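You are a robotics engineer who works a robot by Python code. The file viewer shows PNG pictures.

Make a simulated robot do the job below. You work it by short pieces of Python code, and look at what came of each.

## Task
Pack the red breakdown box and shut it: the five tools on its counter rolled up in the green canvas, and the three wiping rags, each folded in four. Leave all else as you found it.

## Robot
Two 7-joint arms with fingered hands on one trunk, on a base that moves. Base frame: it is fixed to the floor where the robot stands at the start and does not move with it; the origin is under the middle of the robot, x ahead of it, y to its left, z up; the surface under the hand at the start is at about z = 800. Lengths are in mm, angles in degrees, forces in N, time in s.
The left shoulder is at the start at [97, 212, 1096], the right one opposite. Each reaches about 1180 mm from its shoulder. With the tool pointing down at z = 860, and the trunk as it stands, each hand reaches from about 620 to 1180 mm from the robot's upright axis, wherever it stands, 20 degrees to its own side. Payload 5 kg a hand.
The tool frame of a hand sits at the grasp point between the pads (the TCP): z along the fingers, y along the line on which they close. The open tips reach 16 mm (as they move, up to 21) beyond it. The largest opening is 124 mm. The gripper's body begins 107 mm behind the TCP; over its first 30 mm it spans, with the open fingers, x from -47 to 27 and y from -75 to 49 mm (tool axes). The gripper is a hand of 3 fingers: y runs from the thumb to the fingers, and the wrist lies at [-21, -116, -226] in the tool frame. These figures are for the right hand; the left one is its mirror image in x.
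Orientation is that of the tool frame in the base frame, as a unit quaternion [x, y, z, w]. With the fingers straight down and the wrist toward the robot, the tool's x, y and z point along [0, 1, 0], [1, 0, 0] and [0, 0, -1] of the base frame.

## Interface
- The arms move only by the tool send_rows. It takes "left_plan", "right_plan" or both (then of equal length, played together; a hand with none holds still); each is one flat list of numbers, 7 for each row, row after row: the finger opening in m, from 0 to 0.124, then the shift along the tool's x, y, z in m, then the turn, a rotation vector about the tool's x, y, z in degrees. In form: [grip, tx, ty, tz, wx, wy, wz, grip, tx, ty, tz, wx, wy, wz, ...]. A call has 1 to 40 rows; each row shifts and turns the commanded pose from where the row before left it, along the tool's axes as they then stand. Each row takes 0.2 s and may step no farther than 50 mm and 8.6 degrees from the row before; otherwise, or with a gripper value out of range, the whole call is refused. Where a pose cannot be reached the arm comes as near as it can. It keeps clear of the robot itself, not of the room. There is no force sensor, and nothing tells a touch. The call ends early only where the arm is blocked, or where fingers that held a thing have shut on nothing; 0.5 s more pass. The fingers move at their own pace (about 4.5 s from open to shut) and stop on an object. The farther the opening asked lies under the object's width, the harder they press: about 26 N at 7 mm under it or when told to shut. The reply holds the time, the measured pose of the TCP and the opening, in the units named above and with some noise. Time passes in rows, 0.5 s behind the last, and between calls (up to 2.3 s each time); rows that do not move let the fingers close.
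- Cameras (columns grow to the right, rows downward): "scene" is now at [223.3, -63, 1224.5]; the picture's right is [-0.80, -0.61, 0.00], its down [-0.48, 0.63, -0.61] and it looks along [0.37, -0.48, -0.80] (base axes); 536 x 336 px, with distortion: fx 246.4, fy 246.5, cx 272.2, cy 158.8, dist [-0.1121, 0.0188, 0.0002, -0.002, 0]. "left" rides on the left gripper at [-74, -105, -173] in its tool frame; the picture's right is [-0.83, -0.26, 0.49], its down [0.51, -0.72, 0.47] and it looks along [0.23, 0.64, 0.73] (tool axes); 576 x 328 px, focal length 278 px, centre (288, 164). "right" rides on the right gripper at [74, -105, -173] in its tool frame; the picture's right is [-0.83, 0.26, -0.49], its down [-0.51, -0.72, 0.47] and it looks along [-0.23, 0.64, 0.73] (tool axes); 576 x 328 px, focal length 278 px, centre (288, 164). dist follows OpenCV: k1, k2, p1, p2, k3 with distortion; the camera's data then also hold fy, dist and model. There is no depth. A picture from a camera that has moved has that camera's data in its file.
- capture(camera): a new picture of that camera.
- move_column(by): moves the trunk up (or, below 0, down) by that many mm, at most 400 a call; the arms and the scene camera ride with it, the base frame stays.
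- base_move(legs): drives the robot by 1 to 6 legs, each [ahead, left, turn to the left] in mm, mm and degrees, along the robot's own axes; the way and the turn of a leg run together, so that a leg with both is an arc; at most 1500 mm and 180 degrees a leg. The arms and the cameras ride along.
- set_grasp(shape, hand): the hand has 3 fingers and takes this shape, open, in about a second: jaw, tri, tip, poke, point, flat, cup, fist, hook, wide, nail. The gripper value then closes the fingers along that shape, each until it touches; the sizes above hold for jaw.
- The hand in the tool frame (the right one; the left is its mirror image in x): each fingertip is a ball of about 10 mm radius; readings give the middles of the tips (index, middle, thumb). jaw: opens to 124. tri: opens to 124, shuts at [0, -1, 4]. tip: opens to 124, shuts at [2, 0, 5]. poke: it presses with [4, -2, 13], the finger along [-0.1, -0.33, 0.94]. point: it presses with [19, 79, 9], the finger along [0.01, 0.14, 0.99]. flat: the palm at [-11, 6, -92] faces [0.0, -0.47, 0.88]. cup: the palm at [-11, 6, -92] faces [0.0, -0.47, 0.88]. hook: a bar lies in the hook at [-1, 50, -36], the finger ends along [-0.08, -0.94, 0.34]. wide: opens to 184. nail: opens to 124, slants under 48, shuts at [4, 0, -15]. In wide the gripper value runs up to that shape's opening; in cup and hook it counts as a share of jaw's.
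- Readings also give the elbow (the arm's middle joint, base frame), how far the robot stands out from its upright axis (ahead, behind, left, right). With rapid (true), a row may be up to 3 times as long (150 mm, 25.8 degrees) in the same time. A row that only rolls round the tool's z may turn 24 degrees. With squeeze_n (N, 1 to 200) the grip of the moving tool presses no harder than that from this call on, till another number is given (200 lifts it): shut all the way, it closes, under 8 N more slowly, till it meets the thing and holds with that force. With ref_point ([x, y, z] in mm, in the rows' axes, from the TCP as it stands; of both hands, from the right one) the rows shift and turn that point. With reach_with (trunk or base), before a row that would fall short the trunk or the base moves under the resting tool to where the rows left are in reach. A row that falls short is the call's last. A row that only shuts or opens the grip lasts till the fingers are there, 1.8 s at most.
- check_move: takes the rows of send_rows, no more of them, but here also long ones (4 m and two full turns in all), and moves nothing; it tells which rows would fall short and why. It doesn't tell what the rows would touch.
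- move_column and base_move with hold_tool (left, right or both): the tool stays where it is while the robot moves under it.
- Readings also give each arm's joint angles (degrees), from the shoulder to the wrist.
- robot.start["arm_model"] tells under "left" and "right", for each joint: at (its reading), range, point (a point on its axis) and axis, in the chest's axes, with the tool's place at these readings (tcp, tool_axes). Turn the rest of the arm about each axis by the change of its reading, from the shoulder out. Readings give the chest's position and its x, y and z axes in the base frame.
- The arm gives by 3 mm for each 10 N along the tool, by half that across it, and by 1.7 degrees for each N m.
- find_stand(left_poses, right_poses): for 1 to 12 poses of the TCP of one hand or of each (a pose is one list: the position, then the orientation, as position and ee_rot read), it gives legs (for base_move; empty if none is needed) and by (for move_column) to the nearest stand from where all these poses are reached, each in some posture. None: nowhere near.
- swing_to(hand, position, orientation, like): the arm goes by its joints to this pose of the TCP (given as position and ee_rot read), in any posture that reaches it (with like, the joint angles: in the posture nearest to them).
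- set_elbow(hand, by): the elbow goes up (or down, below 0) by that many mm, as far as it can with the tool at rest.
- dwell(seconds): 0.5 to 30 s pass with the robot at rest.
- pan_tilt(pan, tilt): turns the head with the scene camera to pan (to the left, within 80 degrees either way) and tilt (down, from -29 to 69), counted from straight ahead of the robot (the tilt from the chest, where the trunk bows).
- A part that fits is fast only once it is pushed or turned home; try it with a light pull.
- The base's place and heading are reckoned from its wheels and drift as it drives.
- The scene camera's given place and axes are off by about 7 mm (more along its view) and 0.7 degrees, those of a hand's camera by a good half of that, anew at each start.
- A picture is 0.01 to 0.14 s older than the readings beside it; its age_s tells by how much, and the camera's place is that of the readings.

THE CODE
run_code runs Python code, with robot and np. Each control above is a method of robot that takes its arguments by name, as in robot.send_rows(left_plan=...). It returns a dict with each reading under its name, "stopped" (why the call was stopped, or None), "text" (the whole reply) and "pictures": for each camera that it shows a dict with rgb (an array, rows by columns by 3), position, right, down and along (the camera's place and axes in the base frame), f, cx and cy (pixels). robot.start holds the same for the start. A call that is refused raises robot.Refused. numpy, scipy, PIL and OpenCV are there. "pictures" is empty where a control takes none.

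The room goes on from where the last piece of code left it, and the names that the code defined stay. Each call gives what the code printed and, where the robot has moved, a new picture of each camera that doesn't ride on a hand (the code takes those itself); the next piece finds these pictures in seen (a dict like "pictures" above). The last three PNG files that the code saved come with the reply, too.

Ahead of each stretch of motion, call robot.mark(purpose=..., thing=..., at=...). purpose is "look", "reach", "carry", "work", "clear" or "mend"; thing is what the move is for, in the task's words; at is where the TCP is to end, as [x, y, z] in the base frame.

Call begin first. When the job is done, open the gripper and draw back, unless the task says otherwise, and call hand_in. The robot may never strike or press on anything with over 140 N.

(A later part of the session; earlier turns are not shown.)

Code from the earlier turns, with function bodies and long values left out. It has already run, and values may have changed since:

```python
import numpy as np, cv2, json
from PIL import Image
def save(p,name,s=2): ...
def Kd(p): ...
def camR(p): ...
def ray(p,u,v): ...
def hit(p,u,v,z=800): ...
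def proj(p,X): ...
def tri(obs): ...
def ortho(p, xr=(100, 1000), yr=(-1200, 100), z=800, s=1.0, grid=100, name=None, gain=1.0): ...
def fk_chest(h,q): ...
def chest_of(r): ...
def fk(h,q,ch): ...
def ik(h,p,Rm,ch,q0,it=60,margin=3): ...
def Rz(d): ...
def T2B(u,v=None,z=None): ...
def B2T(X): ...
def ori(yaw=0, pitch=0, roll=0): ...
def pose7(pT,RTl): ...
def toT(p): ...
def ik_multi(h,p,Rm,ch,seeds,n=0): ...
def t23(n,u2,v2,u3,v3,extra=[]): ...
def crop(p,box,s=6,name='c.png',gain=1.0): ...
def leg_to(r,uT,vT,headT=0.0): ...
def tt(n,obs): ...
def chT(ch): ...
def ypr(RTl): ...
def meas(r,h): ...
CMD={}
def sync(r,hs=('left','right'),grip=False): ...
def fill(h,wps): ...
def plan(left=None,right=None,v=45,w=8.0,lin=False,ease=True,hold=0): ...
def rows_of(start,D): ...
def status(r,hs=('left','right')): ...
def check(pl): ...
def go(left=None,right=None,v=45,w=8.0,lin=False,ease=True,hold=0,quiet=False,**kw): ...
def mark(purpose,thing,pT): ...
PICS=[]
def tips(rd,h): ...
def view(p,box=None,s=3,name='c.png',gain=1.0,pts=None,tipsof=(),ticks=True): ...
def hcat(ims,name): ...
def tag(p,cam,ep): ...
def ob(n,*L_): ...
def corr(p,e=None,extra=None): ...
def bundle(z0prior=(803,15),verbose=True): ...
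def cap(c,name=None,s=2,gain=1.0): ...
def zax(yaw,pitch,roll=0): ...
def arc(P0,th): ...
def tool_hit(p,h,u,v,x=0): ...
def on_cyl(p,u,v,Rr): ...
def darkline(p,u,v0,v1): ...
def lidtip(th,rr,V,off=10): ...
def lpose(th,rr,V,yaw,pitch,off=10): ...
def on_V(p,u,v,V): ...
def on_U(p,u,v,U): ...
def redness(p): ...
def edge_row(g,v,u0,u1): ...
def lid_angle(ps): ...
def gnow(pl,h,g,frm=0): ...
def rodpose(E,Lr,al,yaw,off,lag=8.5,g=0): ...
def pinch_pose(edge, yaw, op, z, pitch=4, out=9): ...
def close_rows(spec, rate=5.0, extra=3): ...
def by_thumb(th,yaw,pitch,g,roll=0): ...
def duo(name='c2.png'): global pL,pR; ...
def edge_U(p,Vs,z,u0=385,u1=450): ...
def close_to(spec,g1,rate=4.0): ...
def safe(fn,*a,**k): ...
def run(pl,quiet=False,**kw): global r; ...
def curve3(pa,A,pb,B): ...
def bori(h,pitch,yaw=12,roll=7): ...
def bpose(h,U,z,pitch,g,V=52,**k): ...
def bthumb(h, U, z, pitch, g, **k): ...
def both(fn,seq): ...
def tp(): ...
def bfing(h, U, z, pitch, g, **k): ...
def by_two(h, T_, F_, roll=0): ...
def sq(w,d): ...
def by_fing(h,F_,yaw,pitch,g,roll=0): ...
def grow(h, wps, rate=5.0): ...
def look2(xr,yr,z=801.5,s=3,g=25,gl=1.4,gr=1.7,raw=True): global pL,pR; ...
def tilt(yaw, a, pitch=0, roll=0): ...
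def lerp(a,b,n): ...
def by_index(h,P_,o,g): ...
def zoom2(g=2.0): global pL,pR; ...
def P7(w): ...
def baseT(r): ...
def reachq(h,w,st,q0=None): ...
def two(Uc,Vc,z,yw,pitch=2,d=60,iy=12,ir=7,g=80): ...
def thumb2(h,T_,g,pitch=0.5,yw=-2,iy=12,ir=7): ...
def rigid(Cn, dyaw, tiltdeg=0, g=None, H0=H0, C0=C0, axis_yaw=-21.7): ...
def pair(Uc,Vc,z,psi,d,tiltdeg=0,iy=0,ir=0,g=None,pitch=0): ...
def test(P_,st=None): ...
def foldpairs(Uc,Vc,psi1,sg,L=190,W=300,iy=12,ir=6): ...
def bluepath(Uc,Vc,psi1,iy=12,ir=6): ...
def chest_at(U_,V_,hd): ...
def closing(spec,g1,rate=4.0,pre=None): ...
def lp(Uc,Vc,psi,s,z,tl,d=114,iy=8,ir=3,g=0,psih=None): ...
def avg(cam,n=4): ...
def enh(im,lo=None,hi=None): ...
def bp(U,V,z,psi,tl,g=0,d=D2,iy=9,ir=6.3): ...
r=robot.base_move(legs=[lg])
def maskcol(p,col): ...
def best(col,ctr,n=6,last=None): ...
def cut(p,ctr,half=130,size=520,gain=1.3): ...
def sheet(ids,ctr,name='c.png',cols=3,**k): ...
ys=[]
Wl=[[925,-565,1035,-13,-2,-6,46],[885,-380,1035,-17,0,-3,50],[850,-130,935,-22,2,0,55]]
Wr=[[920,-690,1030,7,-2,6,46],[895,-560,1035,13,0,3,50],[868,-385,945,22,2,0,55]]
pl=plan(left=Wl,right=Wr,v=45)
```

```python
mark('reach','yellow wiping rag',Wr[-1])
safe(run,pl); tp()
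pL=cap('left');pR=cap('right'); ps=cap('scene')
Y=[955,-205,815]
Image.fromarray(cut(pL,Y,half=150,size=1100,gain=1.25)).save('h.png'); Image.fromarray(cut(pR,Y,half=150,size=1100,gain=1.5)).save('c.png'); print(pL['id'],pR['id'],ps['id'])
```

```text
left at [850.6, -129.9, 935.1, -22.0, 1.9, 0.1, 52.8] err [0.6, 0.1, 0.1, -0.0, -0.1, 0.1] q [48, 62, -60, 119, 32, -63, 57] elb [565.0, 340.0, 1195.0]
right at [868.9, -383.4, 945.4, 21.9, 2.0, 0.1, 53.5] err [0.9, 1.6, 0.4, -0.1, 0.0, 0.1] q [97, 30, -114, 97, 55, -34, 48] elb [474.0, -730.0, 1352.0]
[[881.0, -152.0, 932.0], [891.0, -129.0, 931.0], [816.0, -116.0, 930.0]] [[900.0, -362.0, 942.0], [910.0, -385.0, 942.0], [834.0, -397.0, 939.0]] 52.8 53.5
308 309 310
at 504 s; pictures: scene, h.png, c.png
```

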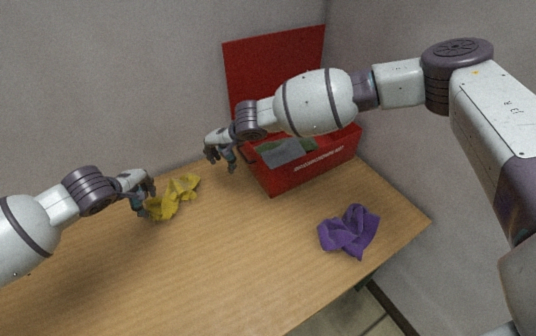

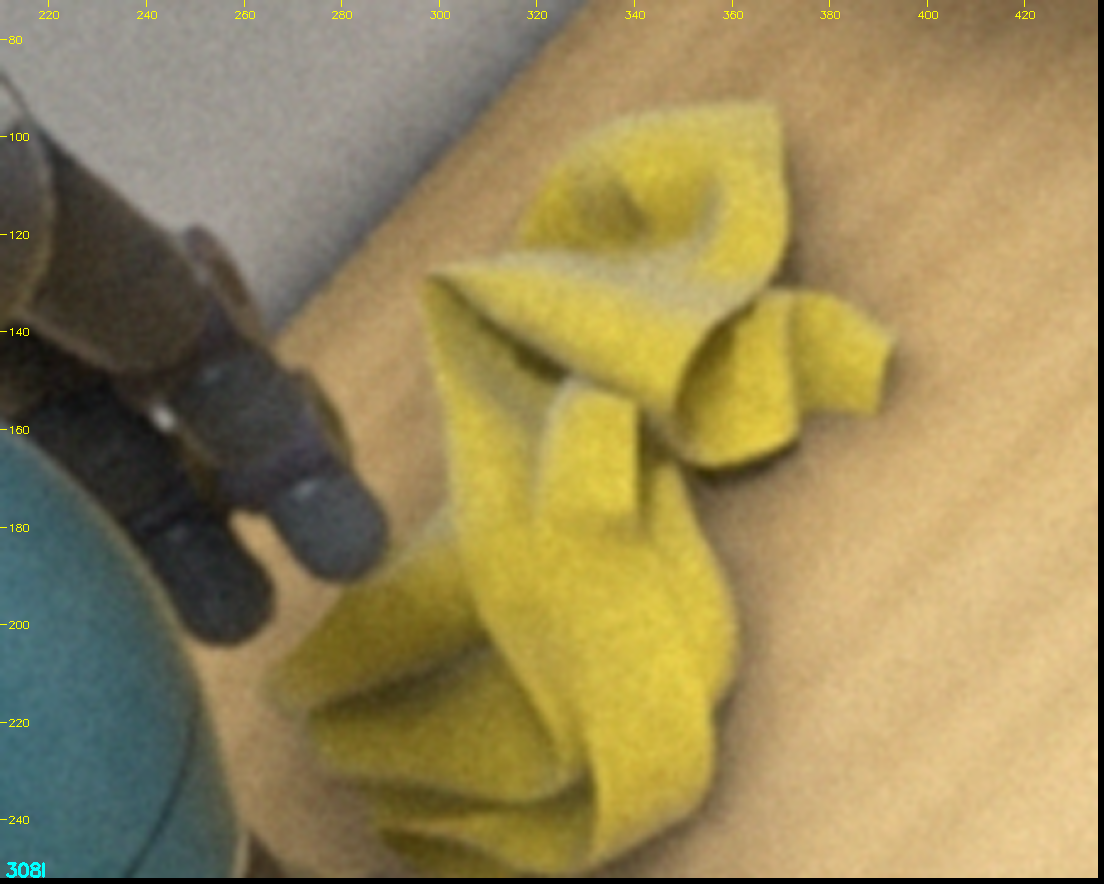

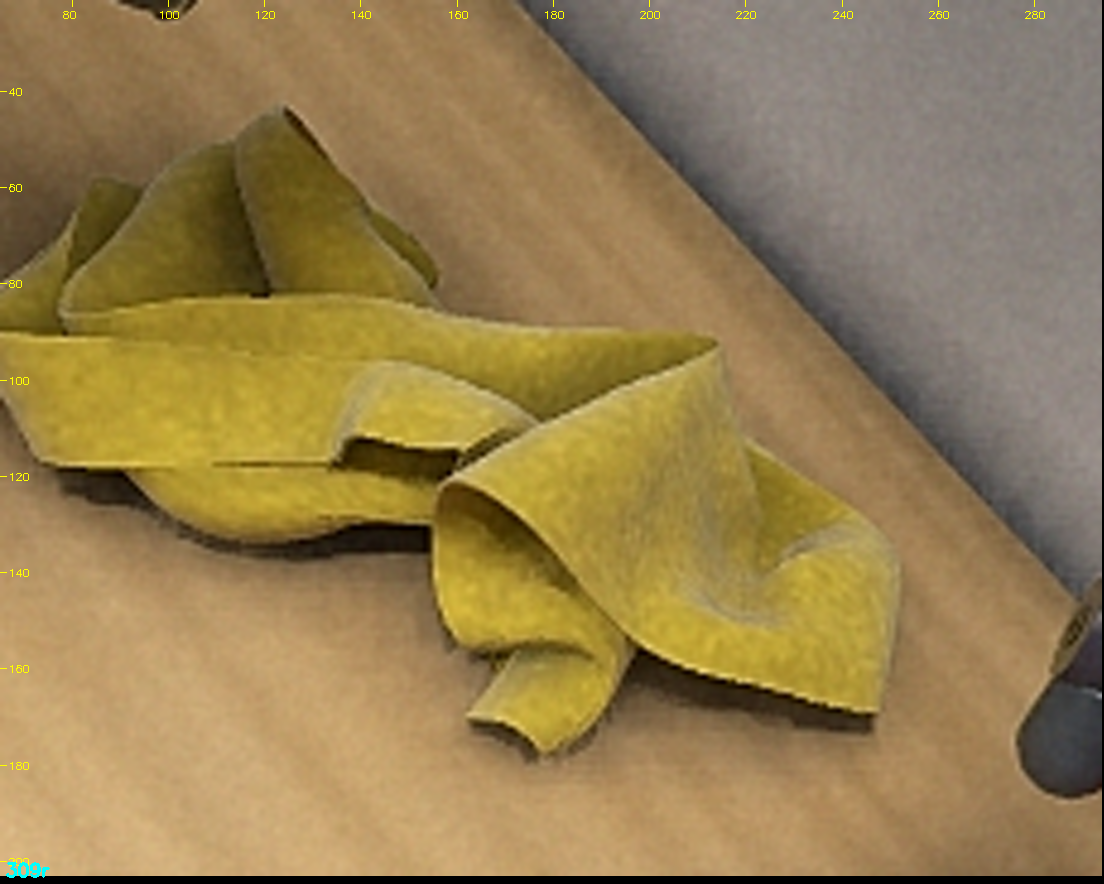

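```python
def T3(l,r_,pl_=None,pr_=None):
    X,e=tri([(pl_ or pL,*l),(pr_ or pR,*r_)]); return X,e
for nm,l,r_ in [('B',(369,93),(246.5,169)),('C',(393,142),(177,177.5)),('C2',(390,156.5),(162,170)),('A',(340.5,154),(159,114.5)),('apex',(297,129),(214.5,92)),('A2',(340.5,181),(134,117))]:
    X,e=T3(l,r_); print(nm,X.round(1),e)
def curve3(pa,ca,pb,cb,n=400):
    # match points of curve ca (in pa) to the polyline cb (in pb) in order
    cb=np.array(cb,float); t=np.r_[0,np.cumsum(np.linalg.norm(np.diff(cb,axis=0),axis=1))]; ts=np.linspace(0,t[-1],n); Q=np.stack([np.interp(ts,t,cb[:,i]) for i in (0,1)],1)
    out=[];j0=0
    for a in ca:
        es=[tri([(pa,*a),(pb,*q)]) for q in Q]; e=np.array([x[1][0]+ (0 if 795<x[0][2]<880 else 50) for x in es]); 
        c=[j for j in range(max(j0-10,0),n) if e[j]<=e[max(j-1,0)] and e[j]<=e[min(j+1,n-1)] and e[j]<3]
        j=c[0] if c else int(np.argmin(e)); j0=j; out.append(es[j][0]); print(a,Q[j].round(0),es[j][0].round(0),es[j][1])
    return np.array(out)
E_=curve3(pR,[(246.5,169),(225,163),(205,159),(192,148),(182,136),(170,124),(160,120.5),(155,132),(156,147),(162,155),(167,157),(162,170),(171,172),(177,177.5)],
 pL,[(369,93),(370.5,105),(372,118),(369,127),(362,134),(354,140),(350,148),(348.5,157),(351,165),(357,168),(365,166),(373,162),(374,156),(382,156),(390,156.5),(391,148),(393,142)],n=120)
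print(np.linalg.norm(np.diff(E_,axis=0),axis=1).sum())
```

```text
B [ 969.2 -318.1  822.5] [2.0, 2.0]
C [ 895.4 -275.7  812.1] [2.9, 2.9]
C2 [ 887.7 -258.8  810.2] [1.8, 1.8]
A [ 907.1 -217.8  855.9] [3.2, 3.2]
apex [ 994.4 -214.7  851.3] [2.3, 2.3]
A2 [ 896.4 -196.9  834.2] [4.5, 4.5]
(246.5, 169) [370.  98.] [ 973. -317.  814.] [0.2, 0.2]
(225, 163) [371. 111.] [ 948. -296.  823.] [0.0, 0.0]
(205, 159) [369. 127.] [ 934. -276.  818.] [1.3, 1.3]
(192, 148) [369. 127.] [ 914. -266.  845.] [1.3, 1.3]
(182, 136) [369. 126.] [ 899. -258.  868.] [0.0, 0.0]
(170, 124) [362. 134.] [ 894. -244.  875.] [0.0, 0.0]
(160, 120.5) [359. 137.] [ 888. -237.  879.] [2.6, 2.6]
(155, 132) [356. 168.] [ 903. -221.  827.] [0.3, 0.3]
(156, 147) [373. 162.] [ 892. -238.  826.] [0.4, 0.4]
(162, 155) [373. 162.] [ 900. -243.  810.] [1.7, 1.7]
(167, 157) [373. 162.] [ 907. -245.  801.] [0.7, 0.7]
(162, 170) [390. 156.] [ 887. -259.  811.] [1.9, 1.9]
(171, 172) [388. 156.] [ 899. -262.  797.] [0.3, 0.3]
(177, 177.5) [391. 150.] [ 902. -272.  796.] [1.4, 1.4]
308.72006959303394
at 504 s; pictures: none, as the robot has not moved
```

```python
w=by_thumb([925,-320,848],33,22,46); print(np.round(w,1),reachq('right',w,baseT(r)))
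Wr=[[905,-345,905,28,14,0,48],w]
pl=plan(right=Wr,v=35,w=7); res=check(pl)
if 'every row' in res['text']:
    mark('reach','yellow wiping rag',[958,-297,825]); safe(run,pl); tp()
    pR0=pR; pR=cap('right'); pL=cap('left')
    view(pR,(120,60,400,300),4,'c.png',1.5); view(pL,(280,40,480,200),5,'h.png',1.3)
```

```text
[ 949.1 -304.4  863.7   33.    22.     0.    46. ] ([79, 23, -104, 80, 25, -12, 55], 0, 0, [486.0, -677.0, 1217.0])
check(6 rows): every row is in reach
right fingertips at the last pose, as now bent (base frame): [[808.0, -611.0, 873.0], [813.0, -636.0, 873.0], [742.0, -634.0, 846.0]]
right at [950.1, -303.3, 864.8, 33.1, 21.9, 0.1, 46.9] err [1.0, 1.1, 1.1, 0.1, -0.1, 0.1] q [78, 23, -103, 80, 30, -12, 49] elb [484.0, -676.0, 1211.0]
[[881.0, -151.0, 933.0], [891.0, -128.0, 932.0], [816.0, -115.0, 931.0]] [[973.0, -279.0, 872.0], [986.0, -299.0, 873.0], [925.0, -320.0, 849.0]] 52.8 46.9
at 505 s; pictures: scene, c.png, h.png
```

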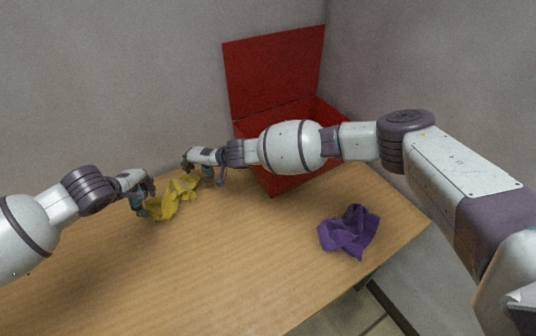

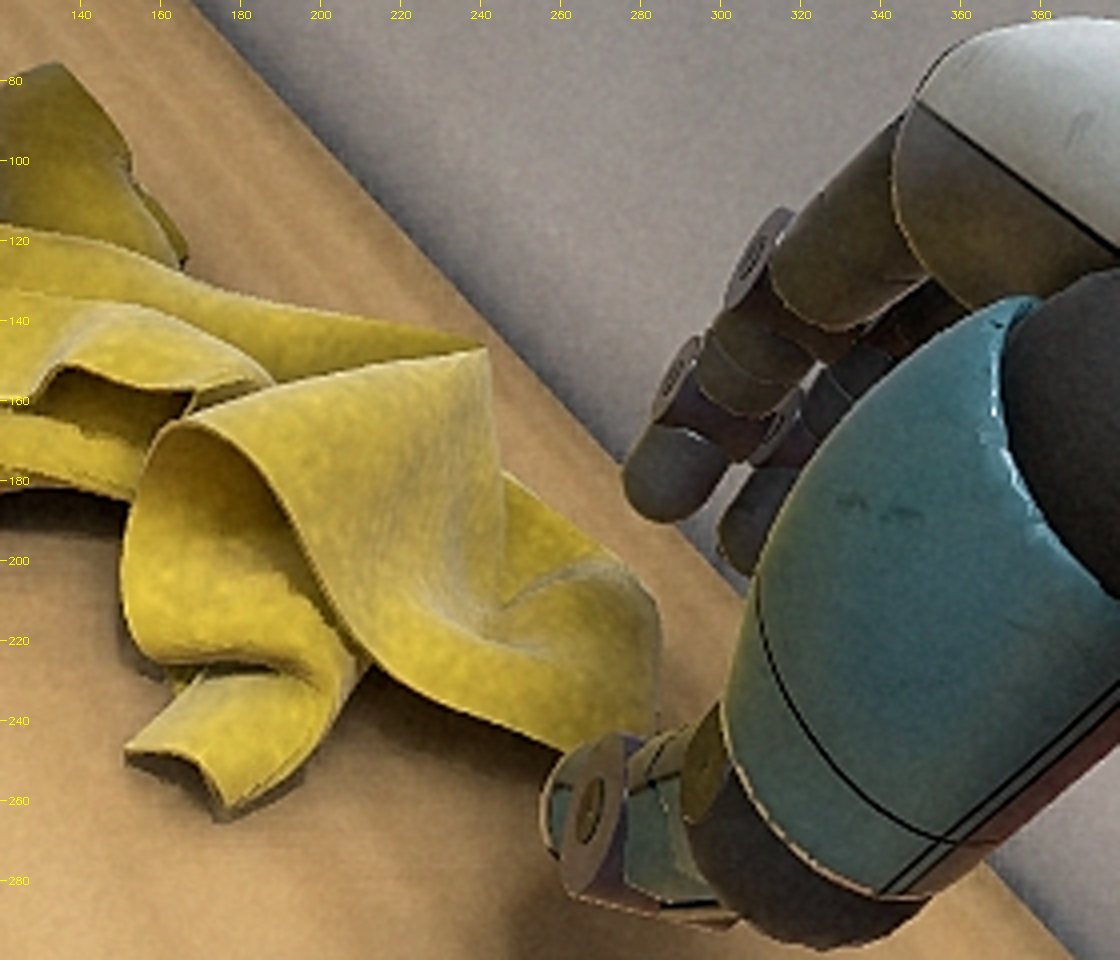

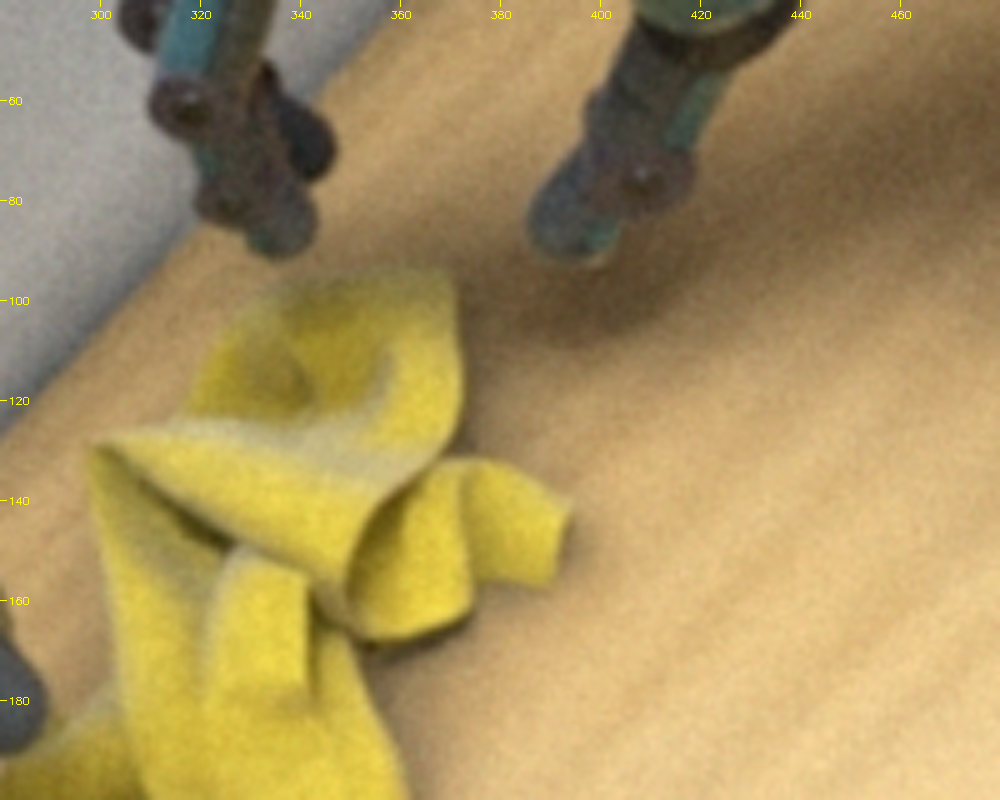

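```python
Tp=tips(r,'right'); print(proj(pL,Tp).round(1),'seen index (336,85) thumb (394.5,84)')
off=np.mean([proj(pL,Tp[0])[0]-[336,85],proj(pL,Tp[2])[0]-[394.5,84]],0); print(off)
for nm,obs in [('B',[(pL,*(np.array([369.5,93.5])+off)),(pR0,246.5,169)]),
  ('C',[(pL,*(np.array([394,141.5])+off)),(pR0,177,177.5),(pR,176,262)]),
  ('C2',[(pL,*(np.array([390,156.5])+off)),(pR0,162,170),(pR,151,248)]),
  ('A',[(pL,*(np.array([341,154])+off)),(pR0,160,114.5),(pR,168,158)]),
  ('apex',[(pL,*(np.array([297.5,129])+off)),(pR0,214.5,92),(pR,242,147)])]:
    X,e=tri(obs); print(nm,X.round(1),e)
def edge3(pa,pts,pb,cb,n=150,zr=(800,870)):
    cb=np.array(cb,float); t=np.r_[0,np.cumsum(np.linalg.norm(np.diff(cb,axis=0),axis=1))]; ts=np.linspace(0,t[-1],n); Q=np.stack([np.interp(ts,t,cb[:,i]) for i in (0,1)],1)
    for a in pts:
        es=[tri([(pa,*a),(pb,*q)]) for q in Q]; e=np.array([x[1][0]+(0 if zr[0]<x[0][2]<zr[1] else 50) for x in es]); j=int(np.argmin(e)); print(a,Q[j].round(0),es[j][0].round(0),es[j][1])
edge3(pR,[(258,247),(240,240),(222,232),(210,221)],pL,np.array([(369.5,93.5),(371,105),(372.5,118),(369,127),(362,134),(354,140)])+off)
edge3(pR,[(284.5,240),(285,225),(284,211),(272,199)],pL,np.array([(369.5,93.5),(355,93.5),(340,96),(328,103),(320,114),(316,123)])+off)
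```

```text
[[336.1  88.9]
 [339.3  74.2]
 [393.5  88.9]] seen index (336,85) thumb (394.5,84)
[-0.46117463  4.42703309]
B [ 975.1 -316.9  812.5] [0.5, 0.5]
C [ 898.2 -274.4  803.9] [2.0, 1.8, 0.7]
C2 [ 890.9 -256.3  801.3] [1.2, 0.8, 0.5]
A [ 911.7 -214.8  847.3] [2.3, 1.7, 0.8]
apex [1001.  -211.3  843.4] [0.7, 1.6, 1.2]
(258, 247) [370. 109.] [ 957. -301.  816.] [0.0, 0.0]
(240, 240) [372. 118.] [ 944. -289.  819.] [0.0, 0.0]
(222, 232) [370. 128.] [ 935. -275.  818.] [0.0, 0.0]
(210, 221) [362. 138.] [ 937. -260.  813.] [0.2, 0.2]
(284.5, 240) [356.  98.] [ 995. -309.  813.] [0.0, 0.0]
(285, 225) [344. 100.] [1008. -298.  815.] [0.0, 0.0]
(284, 211) [340. 100.] [1001. -288.  829.] [1.3, 1.3]
(272, 199) [346.  99.] [ 967. -281.  853.] [0.0, 0.0]
at 505 s; pictures: none, as the robot has not moved
```

```python
sync(r,['right'])
E=np.array([955,-299.0]); dv=np.array([np.cos(np.radians(35)),np.sin(np.radians(35))])
w0=by_thumb([*(E-24*dv),811.0],35,22,46)
go(right=[by_thumb([*(E-28*dv),828],35,22,46),w0],v=16,quiet=True)
w1=by_thumb([*(E+6*dv),811.2],35,22,24); w2=by_thumb([*(E+16*dv),814.5],35,22,0)
safe(run,{'right':np.array(lerp(w0,w1,5))}); tp()
pR=cap('right'); pL=cap('left')
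view(pR,(140,100,380,310),4,'c.png',1.5); view(pL,(280,40,480,200),5,'h.png',1.3)
```

```text
right at [975.3, -285.0, 822.4, 35.1, 22.0, 0.1, 15.5] err [0.3, -0.0, -0.4, 0.1, 0.0, 0.1] q [77, 17, -106, 69, 32, -5, 48] elb [509.0, -634.0, 1198.0]
[[881.0, -151.0, 932.0], [891.0, -128.0, 932.0], [816.0, -115.0, 931.0]] [[980.0, -270.0, 824.0], [996.0, -289.0, 826.0], [968.0, -289.0, 819.0]] 52.8 15.5
at 509 s; pictures: scene, c.png, h.png
```

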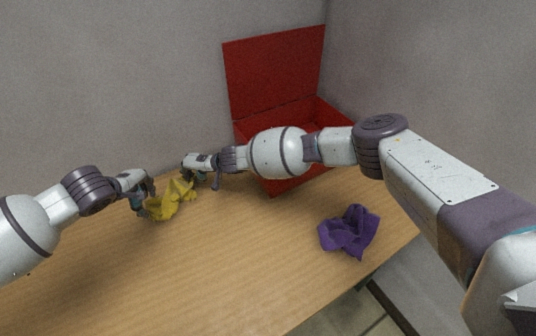

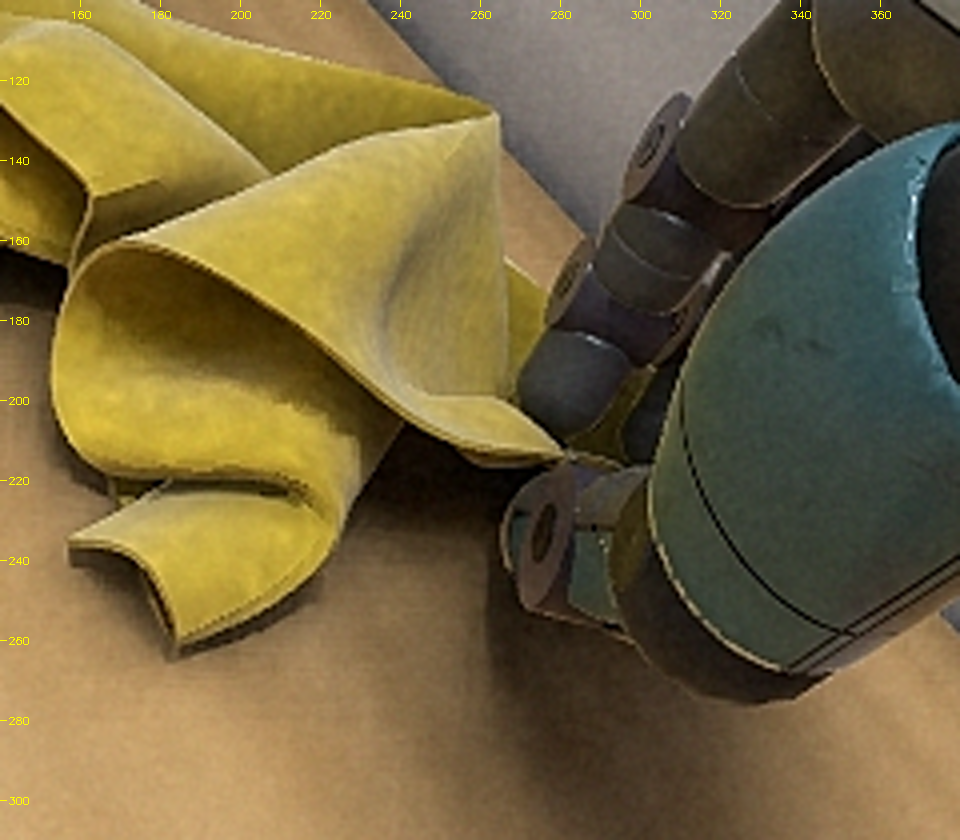

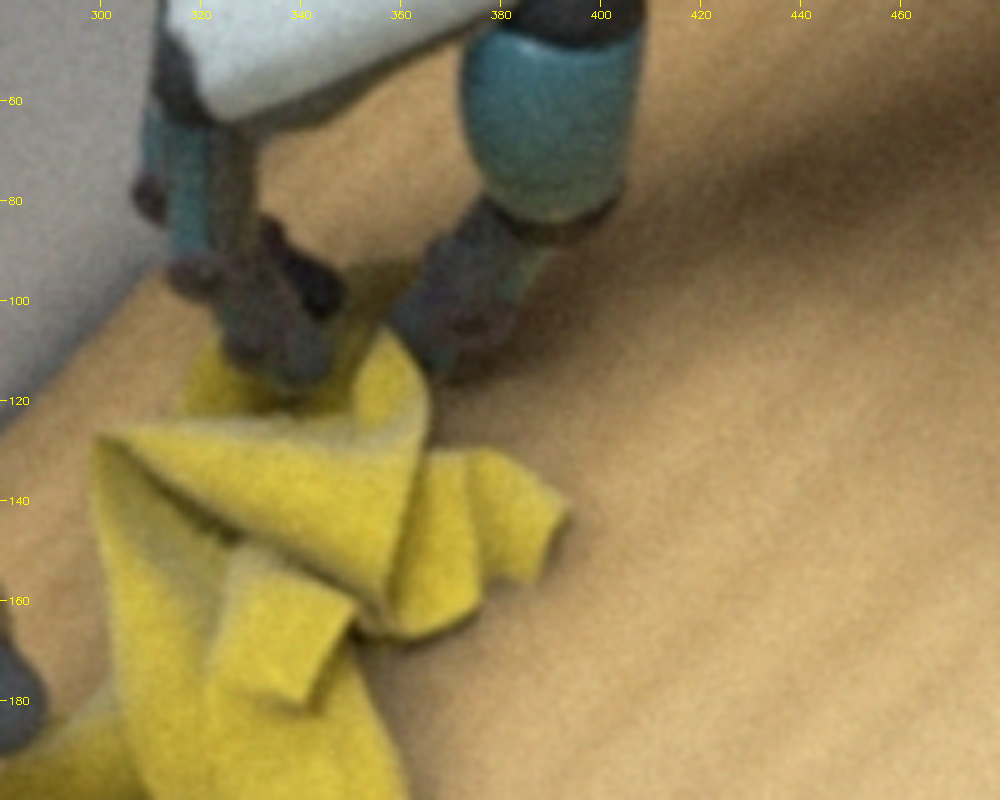

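```python
c=CMD['right'].copy(); a=c.copy(); a[6]=0; a[2]-=1.0
try: run({'right':np.array([a,a,a,a])})
except RuntimeError: CMD['right'][6]=0
tp(); print(r['right_fingertips'])
pR=cap('right'); pL=cap('left')
view(pR,(140,100,380,310),4,'c.png',1.5); view(pL,(280,40,480,200),5,'h.png',1.3)
```

```text
right at [975.2, -285.0, 821.2, 35.1, 22.0, 0.1, 5.3] err [0.1, -0.1, -0.6, 0.1, 0.0, 0.1] q [77, 17, -106, 69, 32, -5, 48] elb [508.0, -632.0, 1197.0]
[[881.0, -151.0, 932.0], [891.0, -128.0, 931.0], [816.0, -115.0, 931.0]] [[980.0, -271.0, 822.0], [991.0, -292.0, 822.0], [970.0, -289.0, 818.0]] 52.8 5.3
[[8.2, 11.5, 4.3], [-15.0, 8.5, 2.6], [-0.3, -7.0, 0.9]]
at 511 s; pictures: scene, c.png, h.png
```

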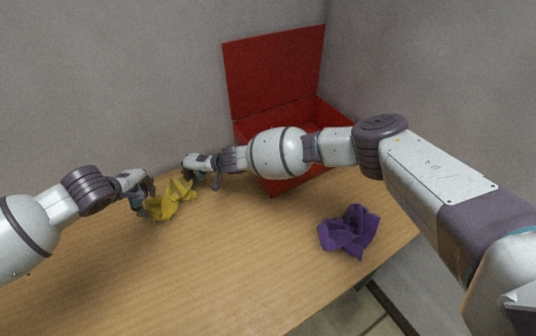

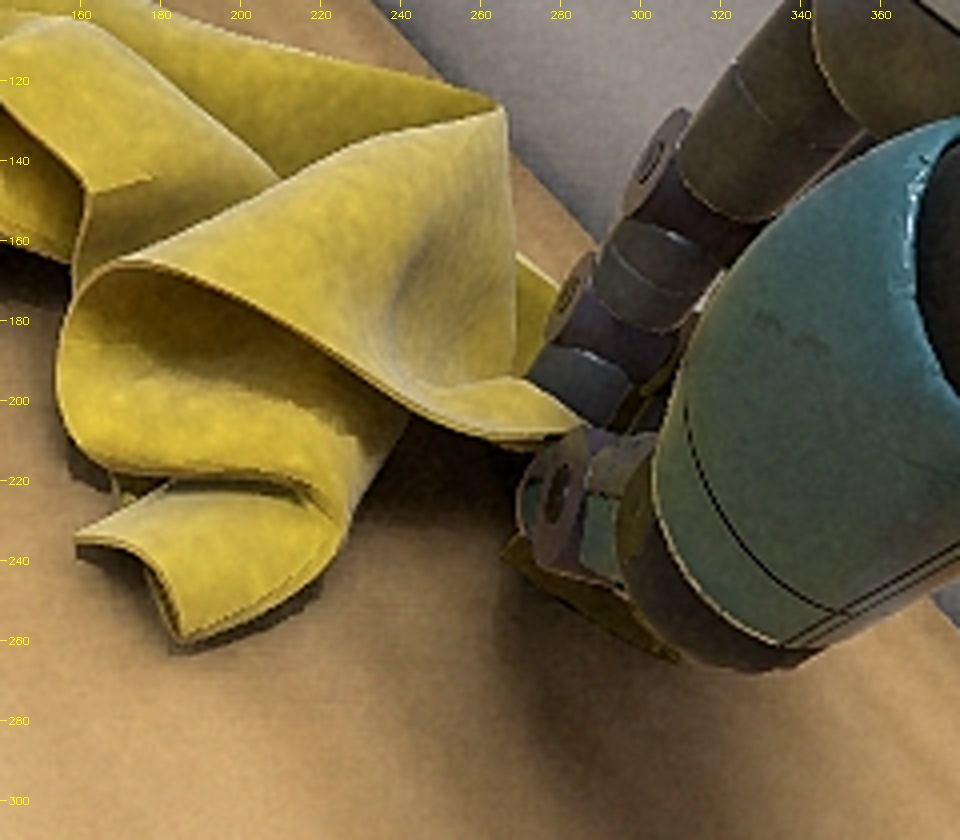

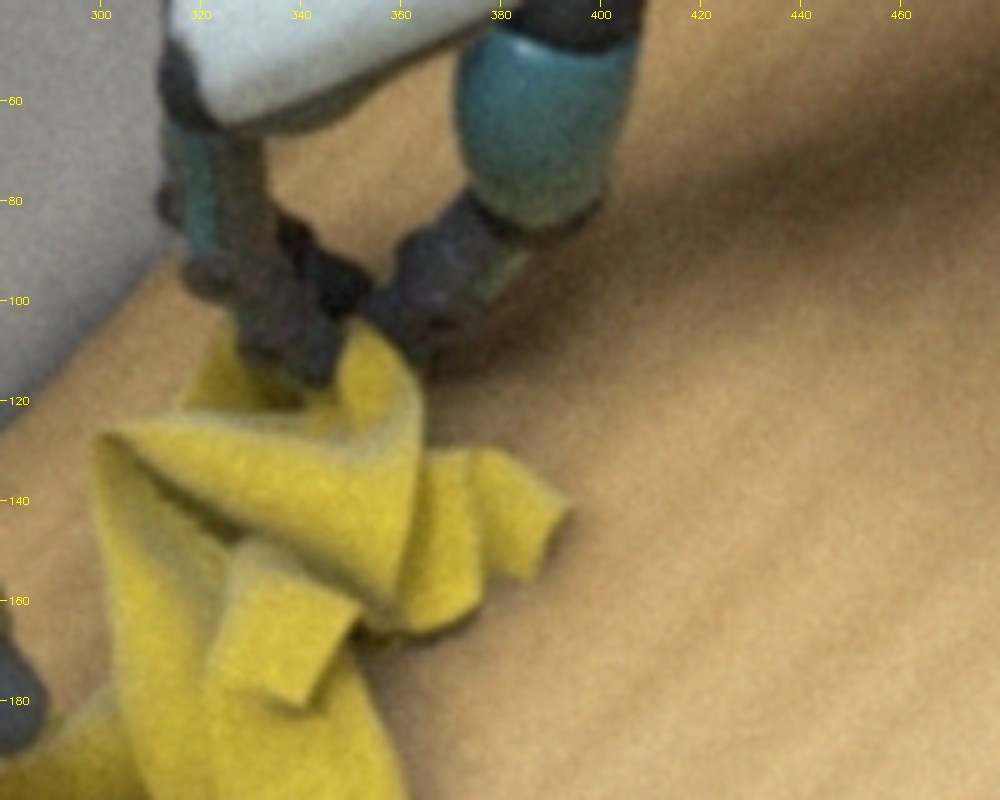

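```python
mark('work','yellow wiping rag',[950,-320,900])
safe(go,right=[[968,-295,852,35,19,0,0],[950,-320,900,32,12,0,0]],v=16); tp(); print(r['right_fingertips'])
pR=cap('right'); pL=cap('left')
view(pR,(60,90,380,328),3.5,'c.png',1.5); view(pL,(250,0,480,260),4,'h.png',1.3)
```

```text
right at [949.0, -319.8, 899.3, 31.9, 12.2, -0.3, 4.0] err [-1.0, 0.2, -0.7, -0.1, 0.2, -0.3] q [96, 18, -122, 81, 44, -13, 55] elb [533.0, -656.0, 1334.0]
[[881.0, -151.0, 932.0], [891.0, -128.0, 931.0], [816.0, -115.0, 931.0]] [[952.0, -306.0, 898.0], [964.0, -328.0, 899.0], [944.0, -323.0, 897.0]] 52.8 4.0
[[10.3, 9.5, 3.7], [-15.0, 8.5, 2.6], [0.4, -6.2, 1.2]]
at 513 s; pictures: scene, c.png, h.png
```

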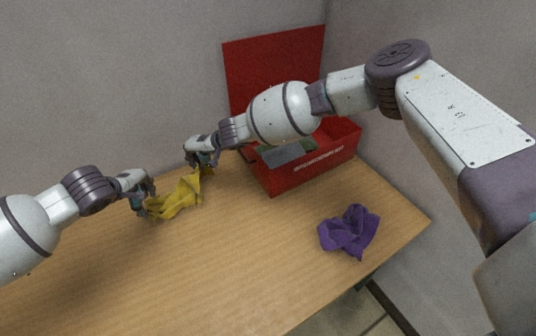

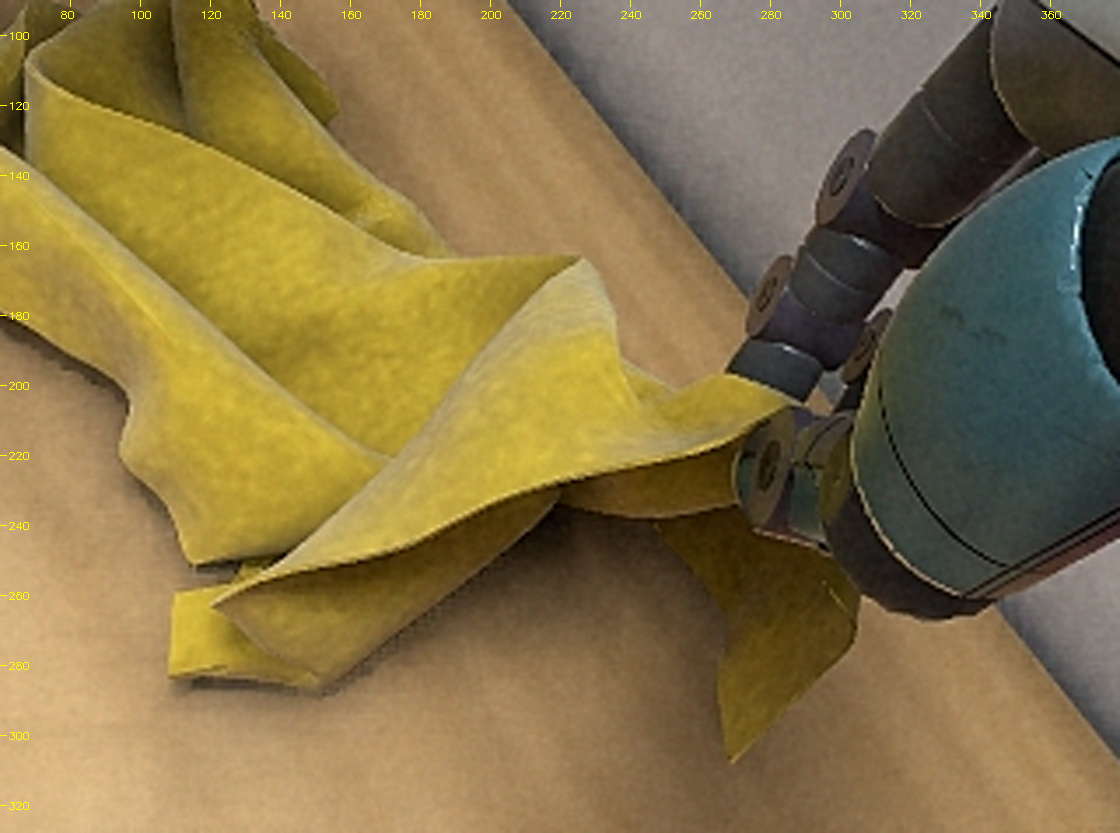

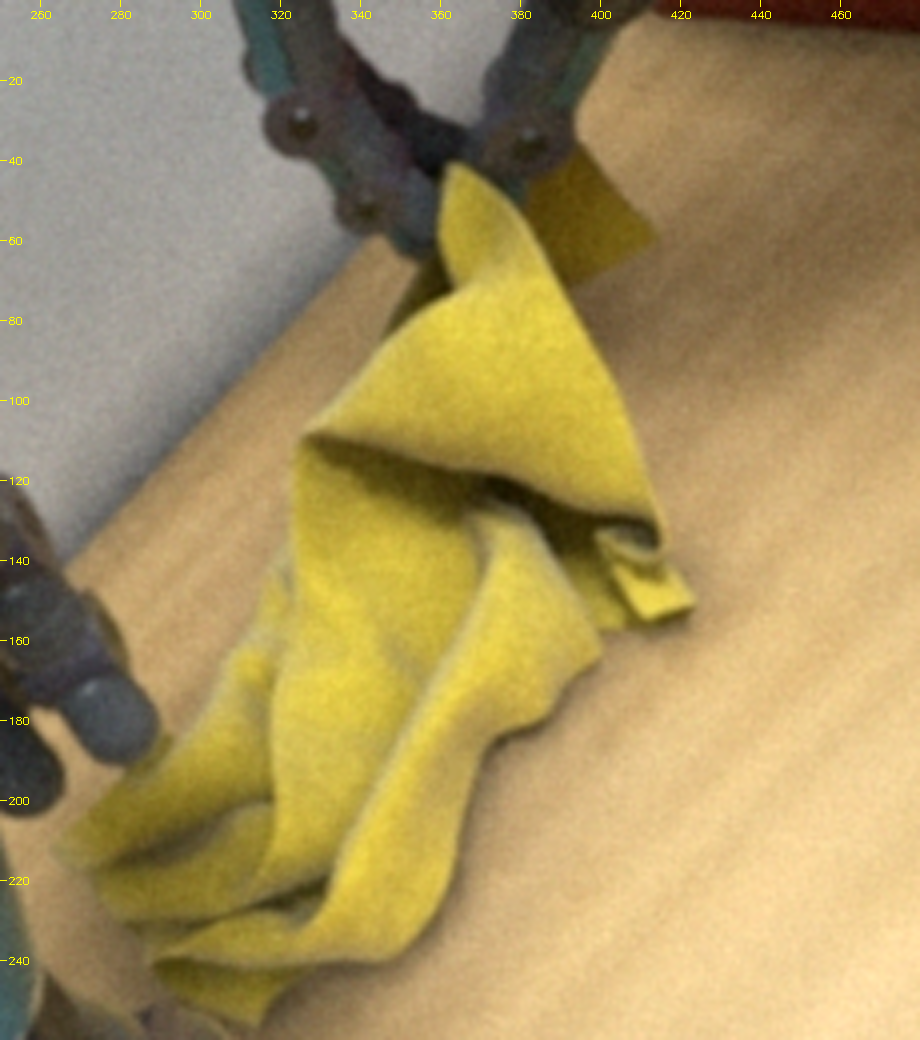

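```python
Tp=tips(r,'right'); pin=(Tp[2]+Tp[0])/2
for nm,l,r_ in [('B',(415,60),(269,308)),('B2',(395,36),(305,262)),('edge at pinch',(364,40),(288,205)),('C',(423.5,151),(108.5,283)),('A',(400,163),(115,251)),('tube',(413,131),(121,262))]:
    X,e=tri([(pL,*(np.array(l)+off)),(pR,*r_)]); print(nm,X.round(1),e,np.linalg.norm(X-pin).round(0))
ps=cap('scene'); view(ps,(130,130,230,230),9,'c.png',1.2)
```

```text
B [ 931.2 -364.3  841.7] [0.7, 0.7] 77.0
B2 [ 942.8 -353.6  887.5] [2.4, 2.4] 41.0
edge at pinch [ 941.6 -315.5  914. ] [0.7, 0.7] 18.0
C [ 859.5 -278.   810.8] [1.0, 1.0] 129.0
A [ 875.9 -255.7  801.2] [0.9, 0.9] 134.0
tube [ 862.9 -277.8  846.7] [3.2, 3.2] 105.0
at 513 s; pictures: c.png
```

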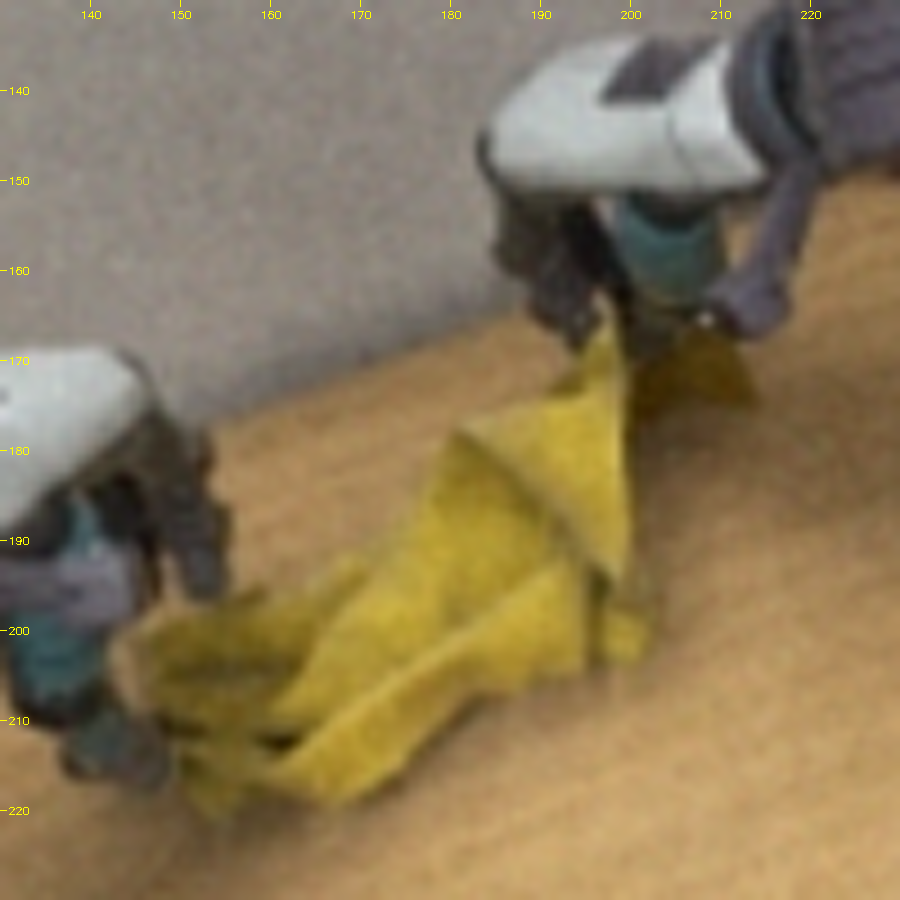

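```python
pR=avg('right',3); pL=avg('left',3)
def gam(im,g=0.6): return (255*(im/255.)**g).astype(np.uint8)
Image.fromarray(gam(view(pR,(190,170,340,328),6,None,1.5),0.6)).save('c.png')
Image.fromarray(gam(view(pL,(320,0,440,120),7,None,1.3),0.6)).save('h.png')
Image.fromarray(gam(view(corr(PICS[309]),(185,110,275,190),10,None,1.6),0.5)).save('o.png')
```

```text
at 513 s; pictures: c.png, h.png, o.png
```

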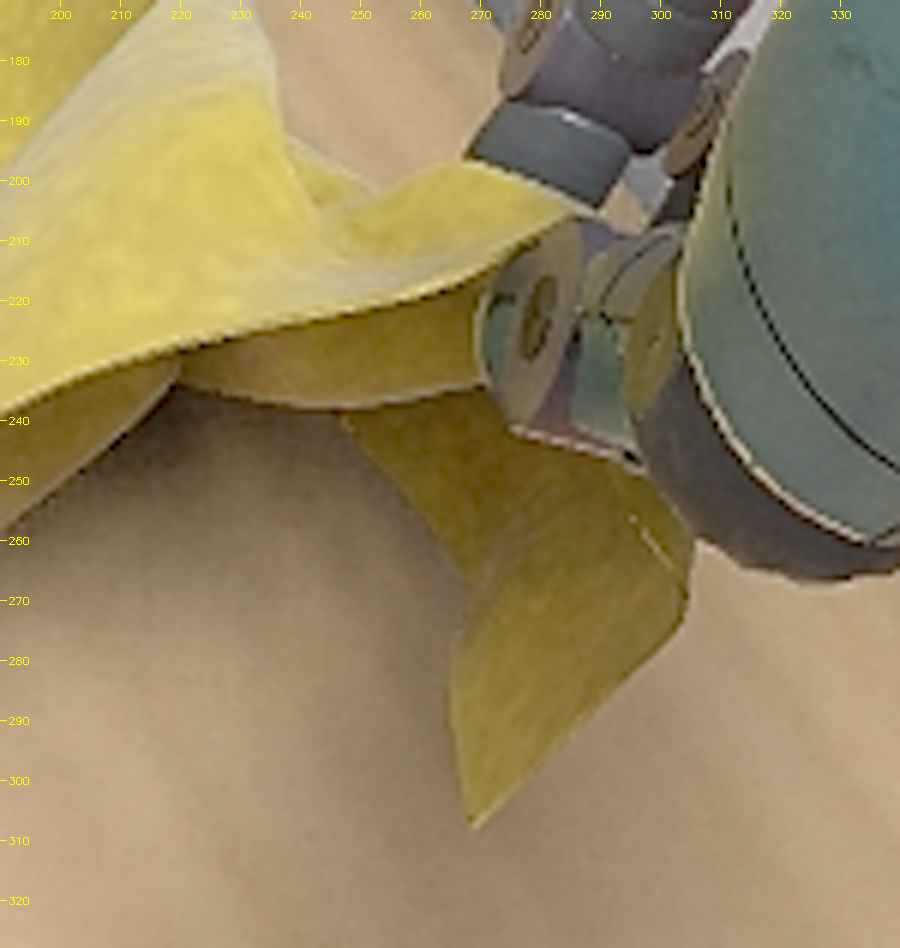

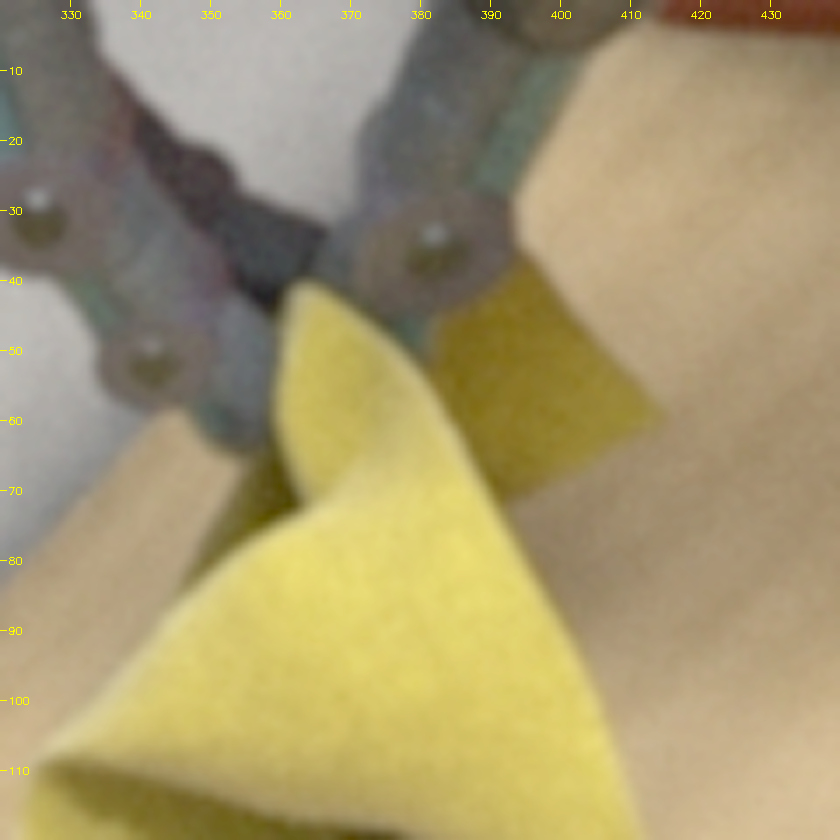

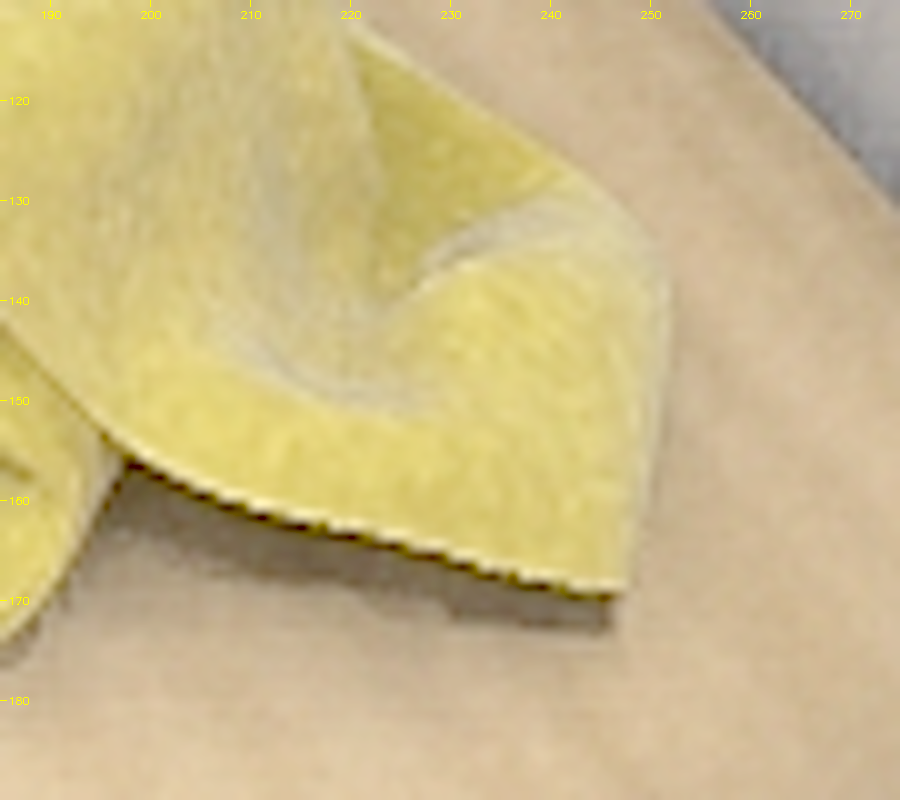

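```python
sync(r)
Wr=[[890,-305,1060,25,12,0,0],[810,-300,1258,12,20,0,0]]
Wl=[[790,-75,985,-18,2,-18,58],[750,-70,1060,-12,5,-45,62]]
for a,b in zip(Wl,Wr): print(test({'left':a,'right':b}))
pl=plan(left=Wl,right=Wr,v=32,w=6); res=check(pl)
if 'every row' in res['text']:
    mark('work','yellow wiping rag',Wr[-1]); safe(run,pl); tp()
    r=robot.dwell(seconds=0.5)
    pL=cap('left'); pR=cap('right'); ps=cap('scene')
    view(ps,(90,0,290,230),4.5,'c.png',1.2); Image.fromarray(np.vstack([view(pL,None,1.8,None,1.3),view(pR,None,1.8,None,1.5)])).save('h.png')
```

```text
l J4 128 J6 -39 J7 74 e0,0 elbV 422  r J4 103 J6 -43 J7 46 e0,0 elbV -728
  l J4 132 J6 -14 J7 105 e0,0 elbV 460  r J4 123 J6 -66 J7 66 e0,0 elbV -758
check(13 rows): every row is in reach
left fingertips at the last pose, as now bent (base frame): [[699.0, -364.0, 1065.0], [709.0, -350.0, 1047.0], [638.0, -322.0, 1055.0]]
right fingertips at the last pose, as now bent (base frame): [[659.0, -568.0, 1258.0], [653.0, -592.0, 1258.0], [642.0, -575.0, 1256.0]]
left at [749.5, -70.3, 1060.2, -11.9, 5.0, -44.9, 60.1] err [-0.5, -0.3, 0.2, 0.1, 0.0, 0.1] q [39, 94, -61, 133, 20, -14, 113] elb [435.0, 458.0, 1386.0]
right at [811.9, -300.7, 1258.2, 12.0, 19.9, 0.3, 4.0] err [1.9, -0.7, 0.2, -0.0, -0.1, 0.3] q [120, 34, -106, 122, 46, -53, 81] elb [427.0, -744.0, 1517.0]
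[[787.0, -85.0, 1065.0], [791.0, -69.0, 1048.0], [709.0, -67.0, 1054.0]] [[820.0, -289.0, 1258.0], [824.0, -314.0, 1259.0], [807.0, -301.0, 1255.0]] 60.1 4.0
at 519 s; pictures: scene, c.png, h.png
```

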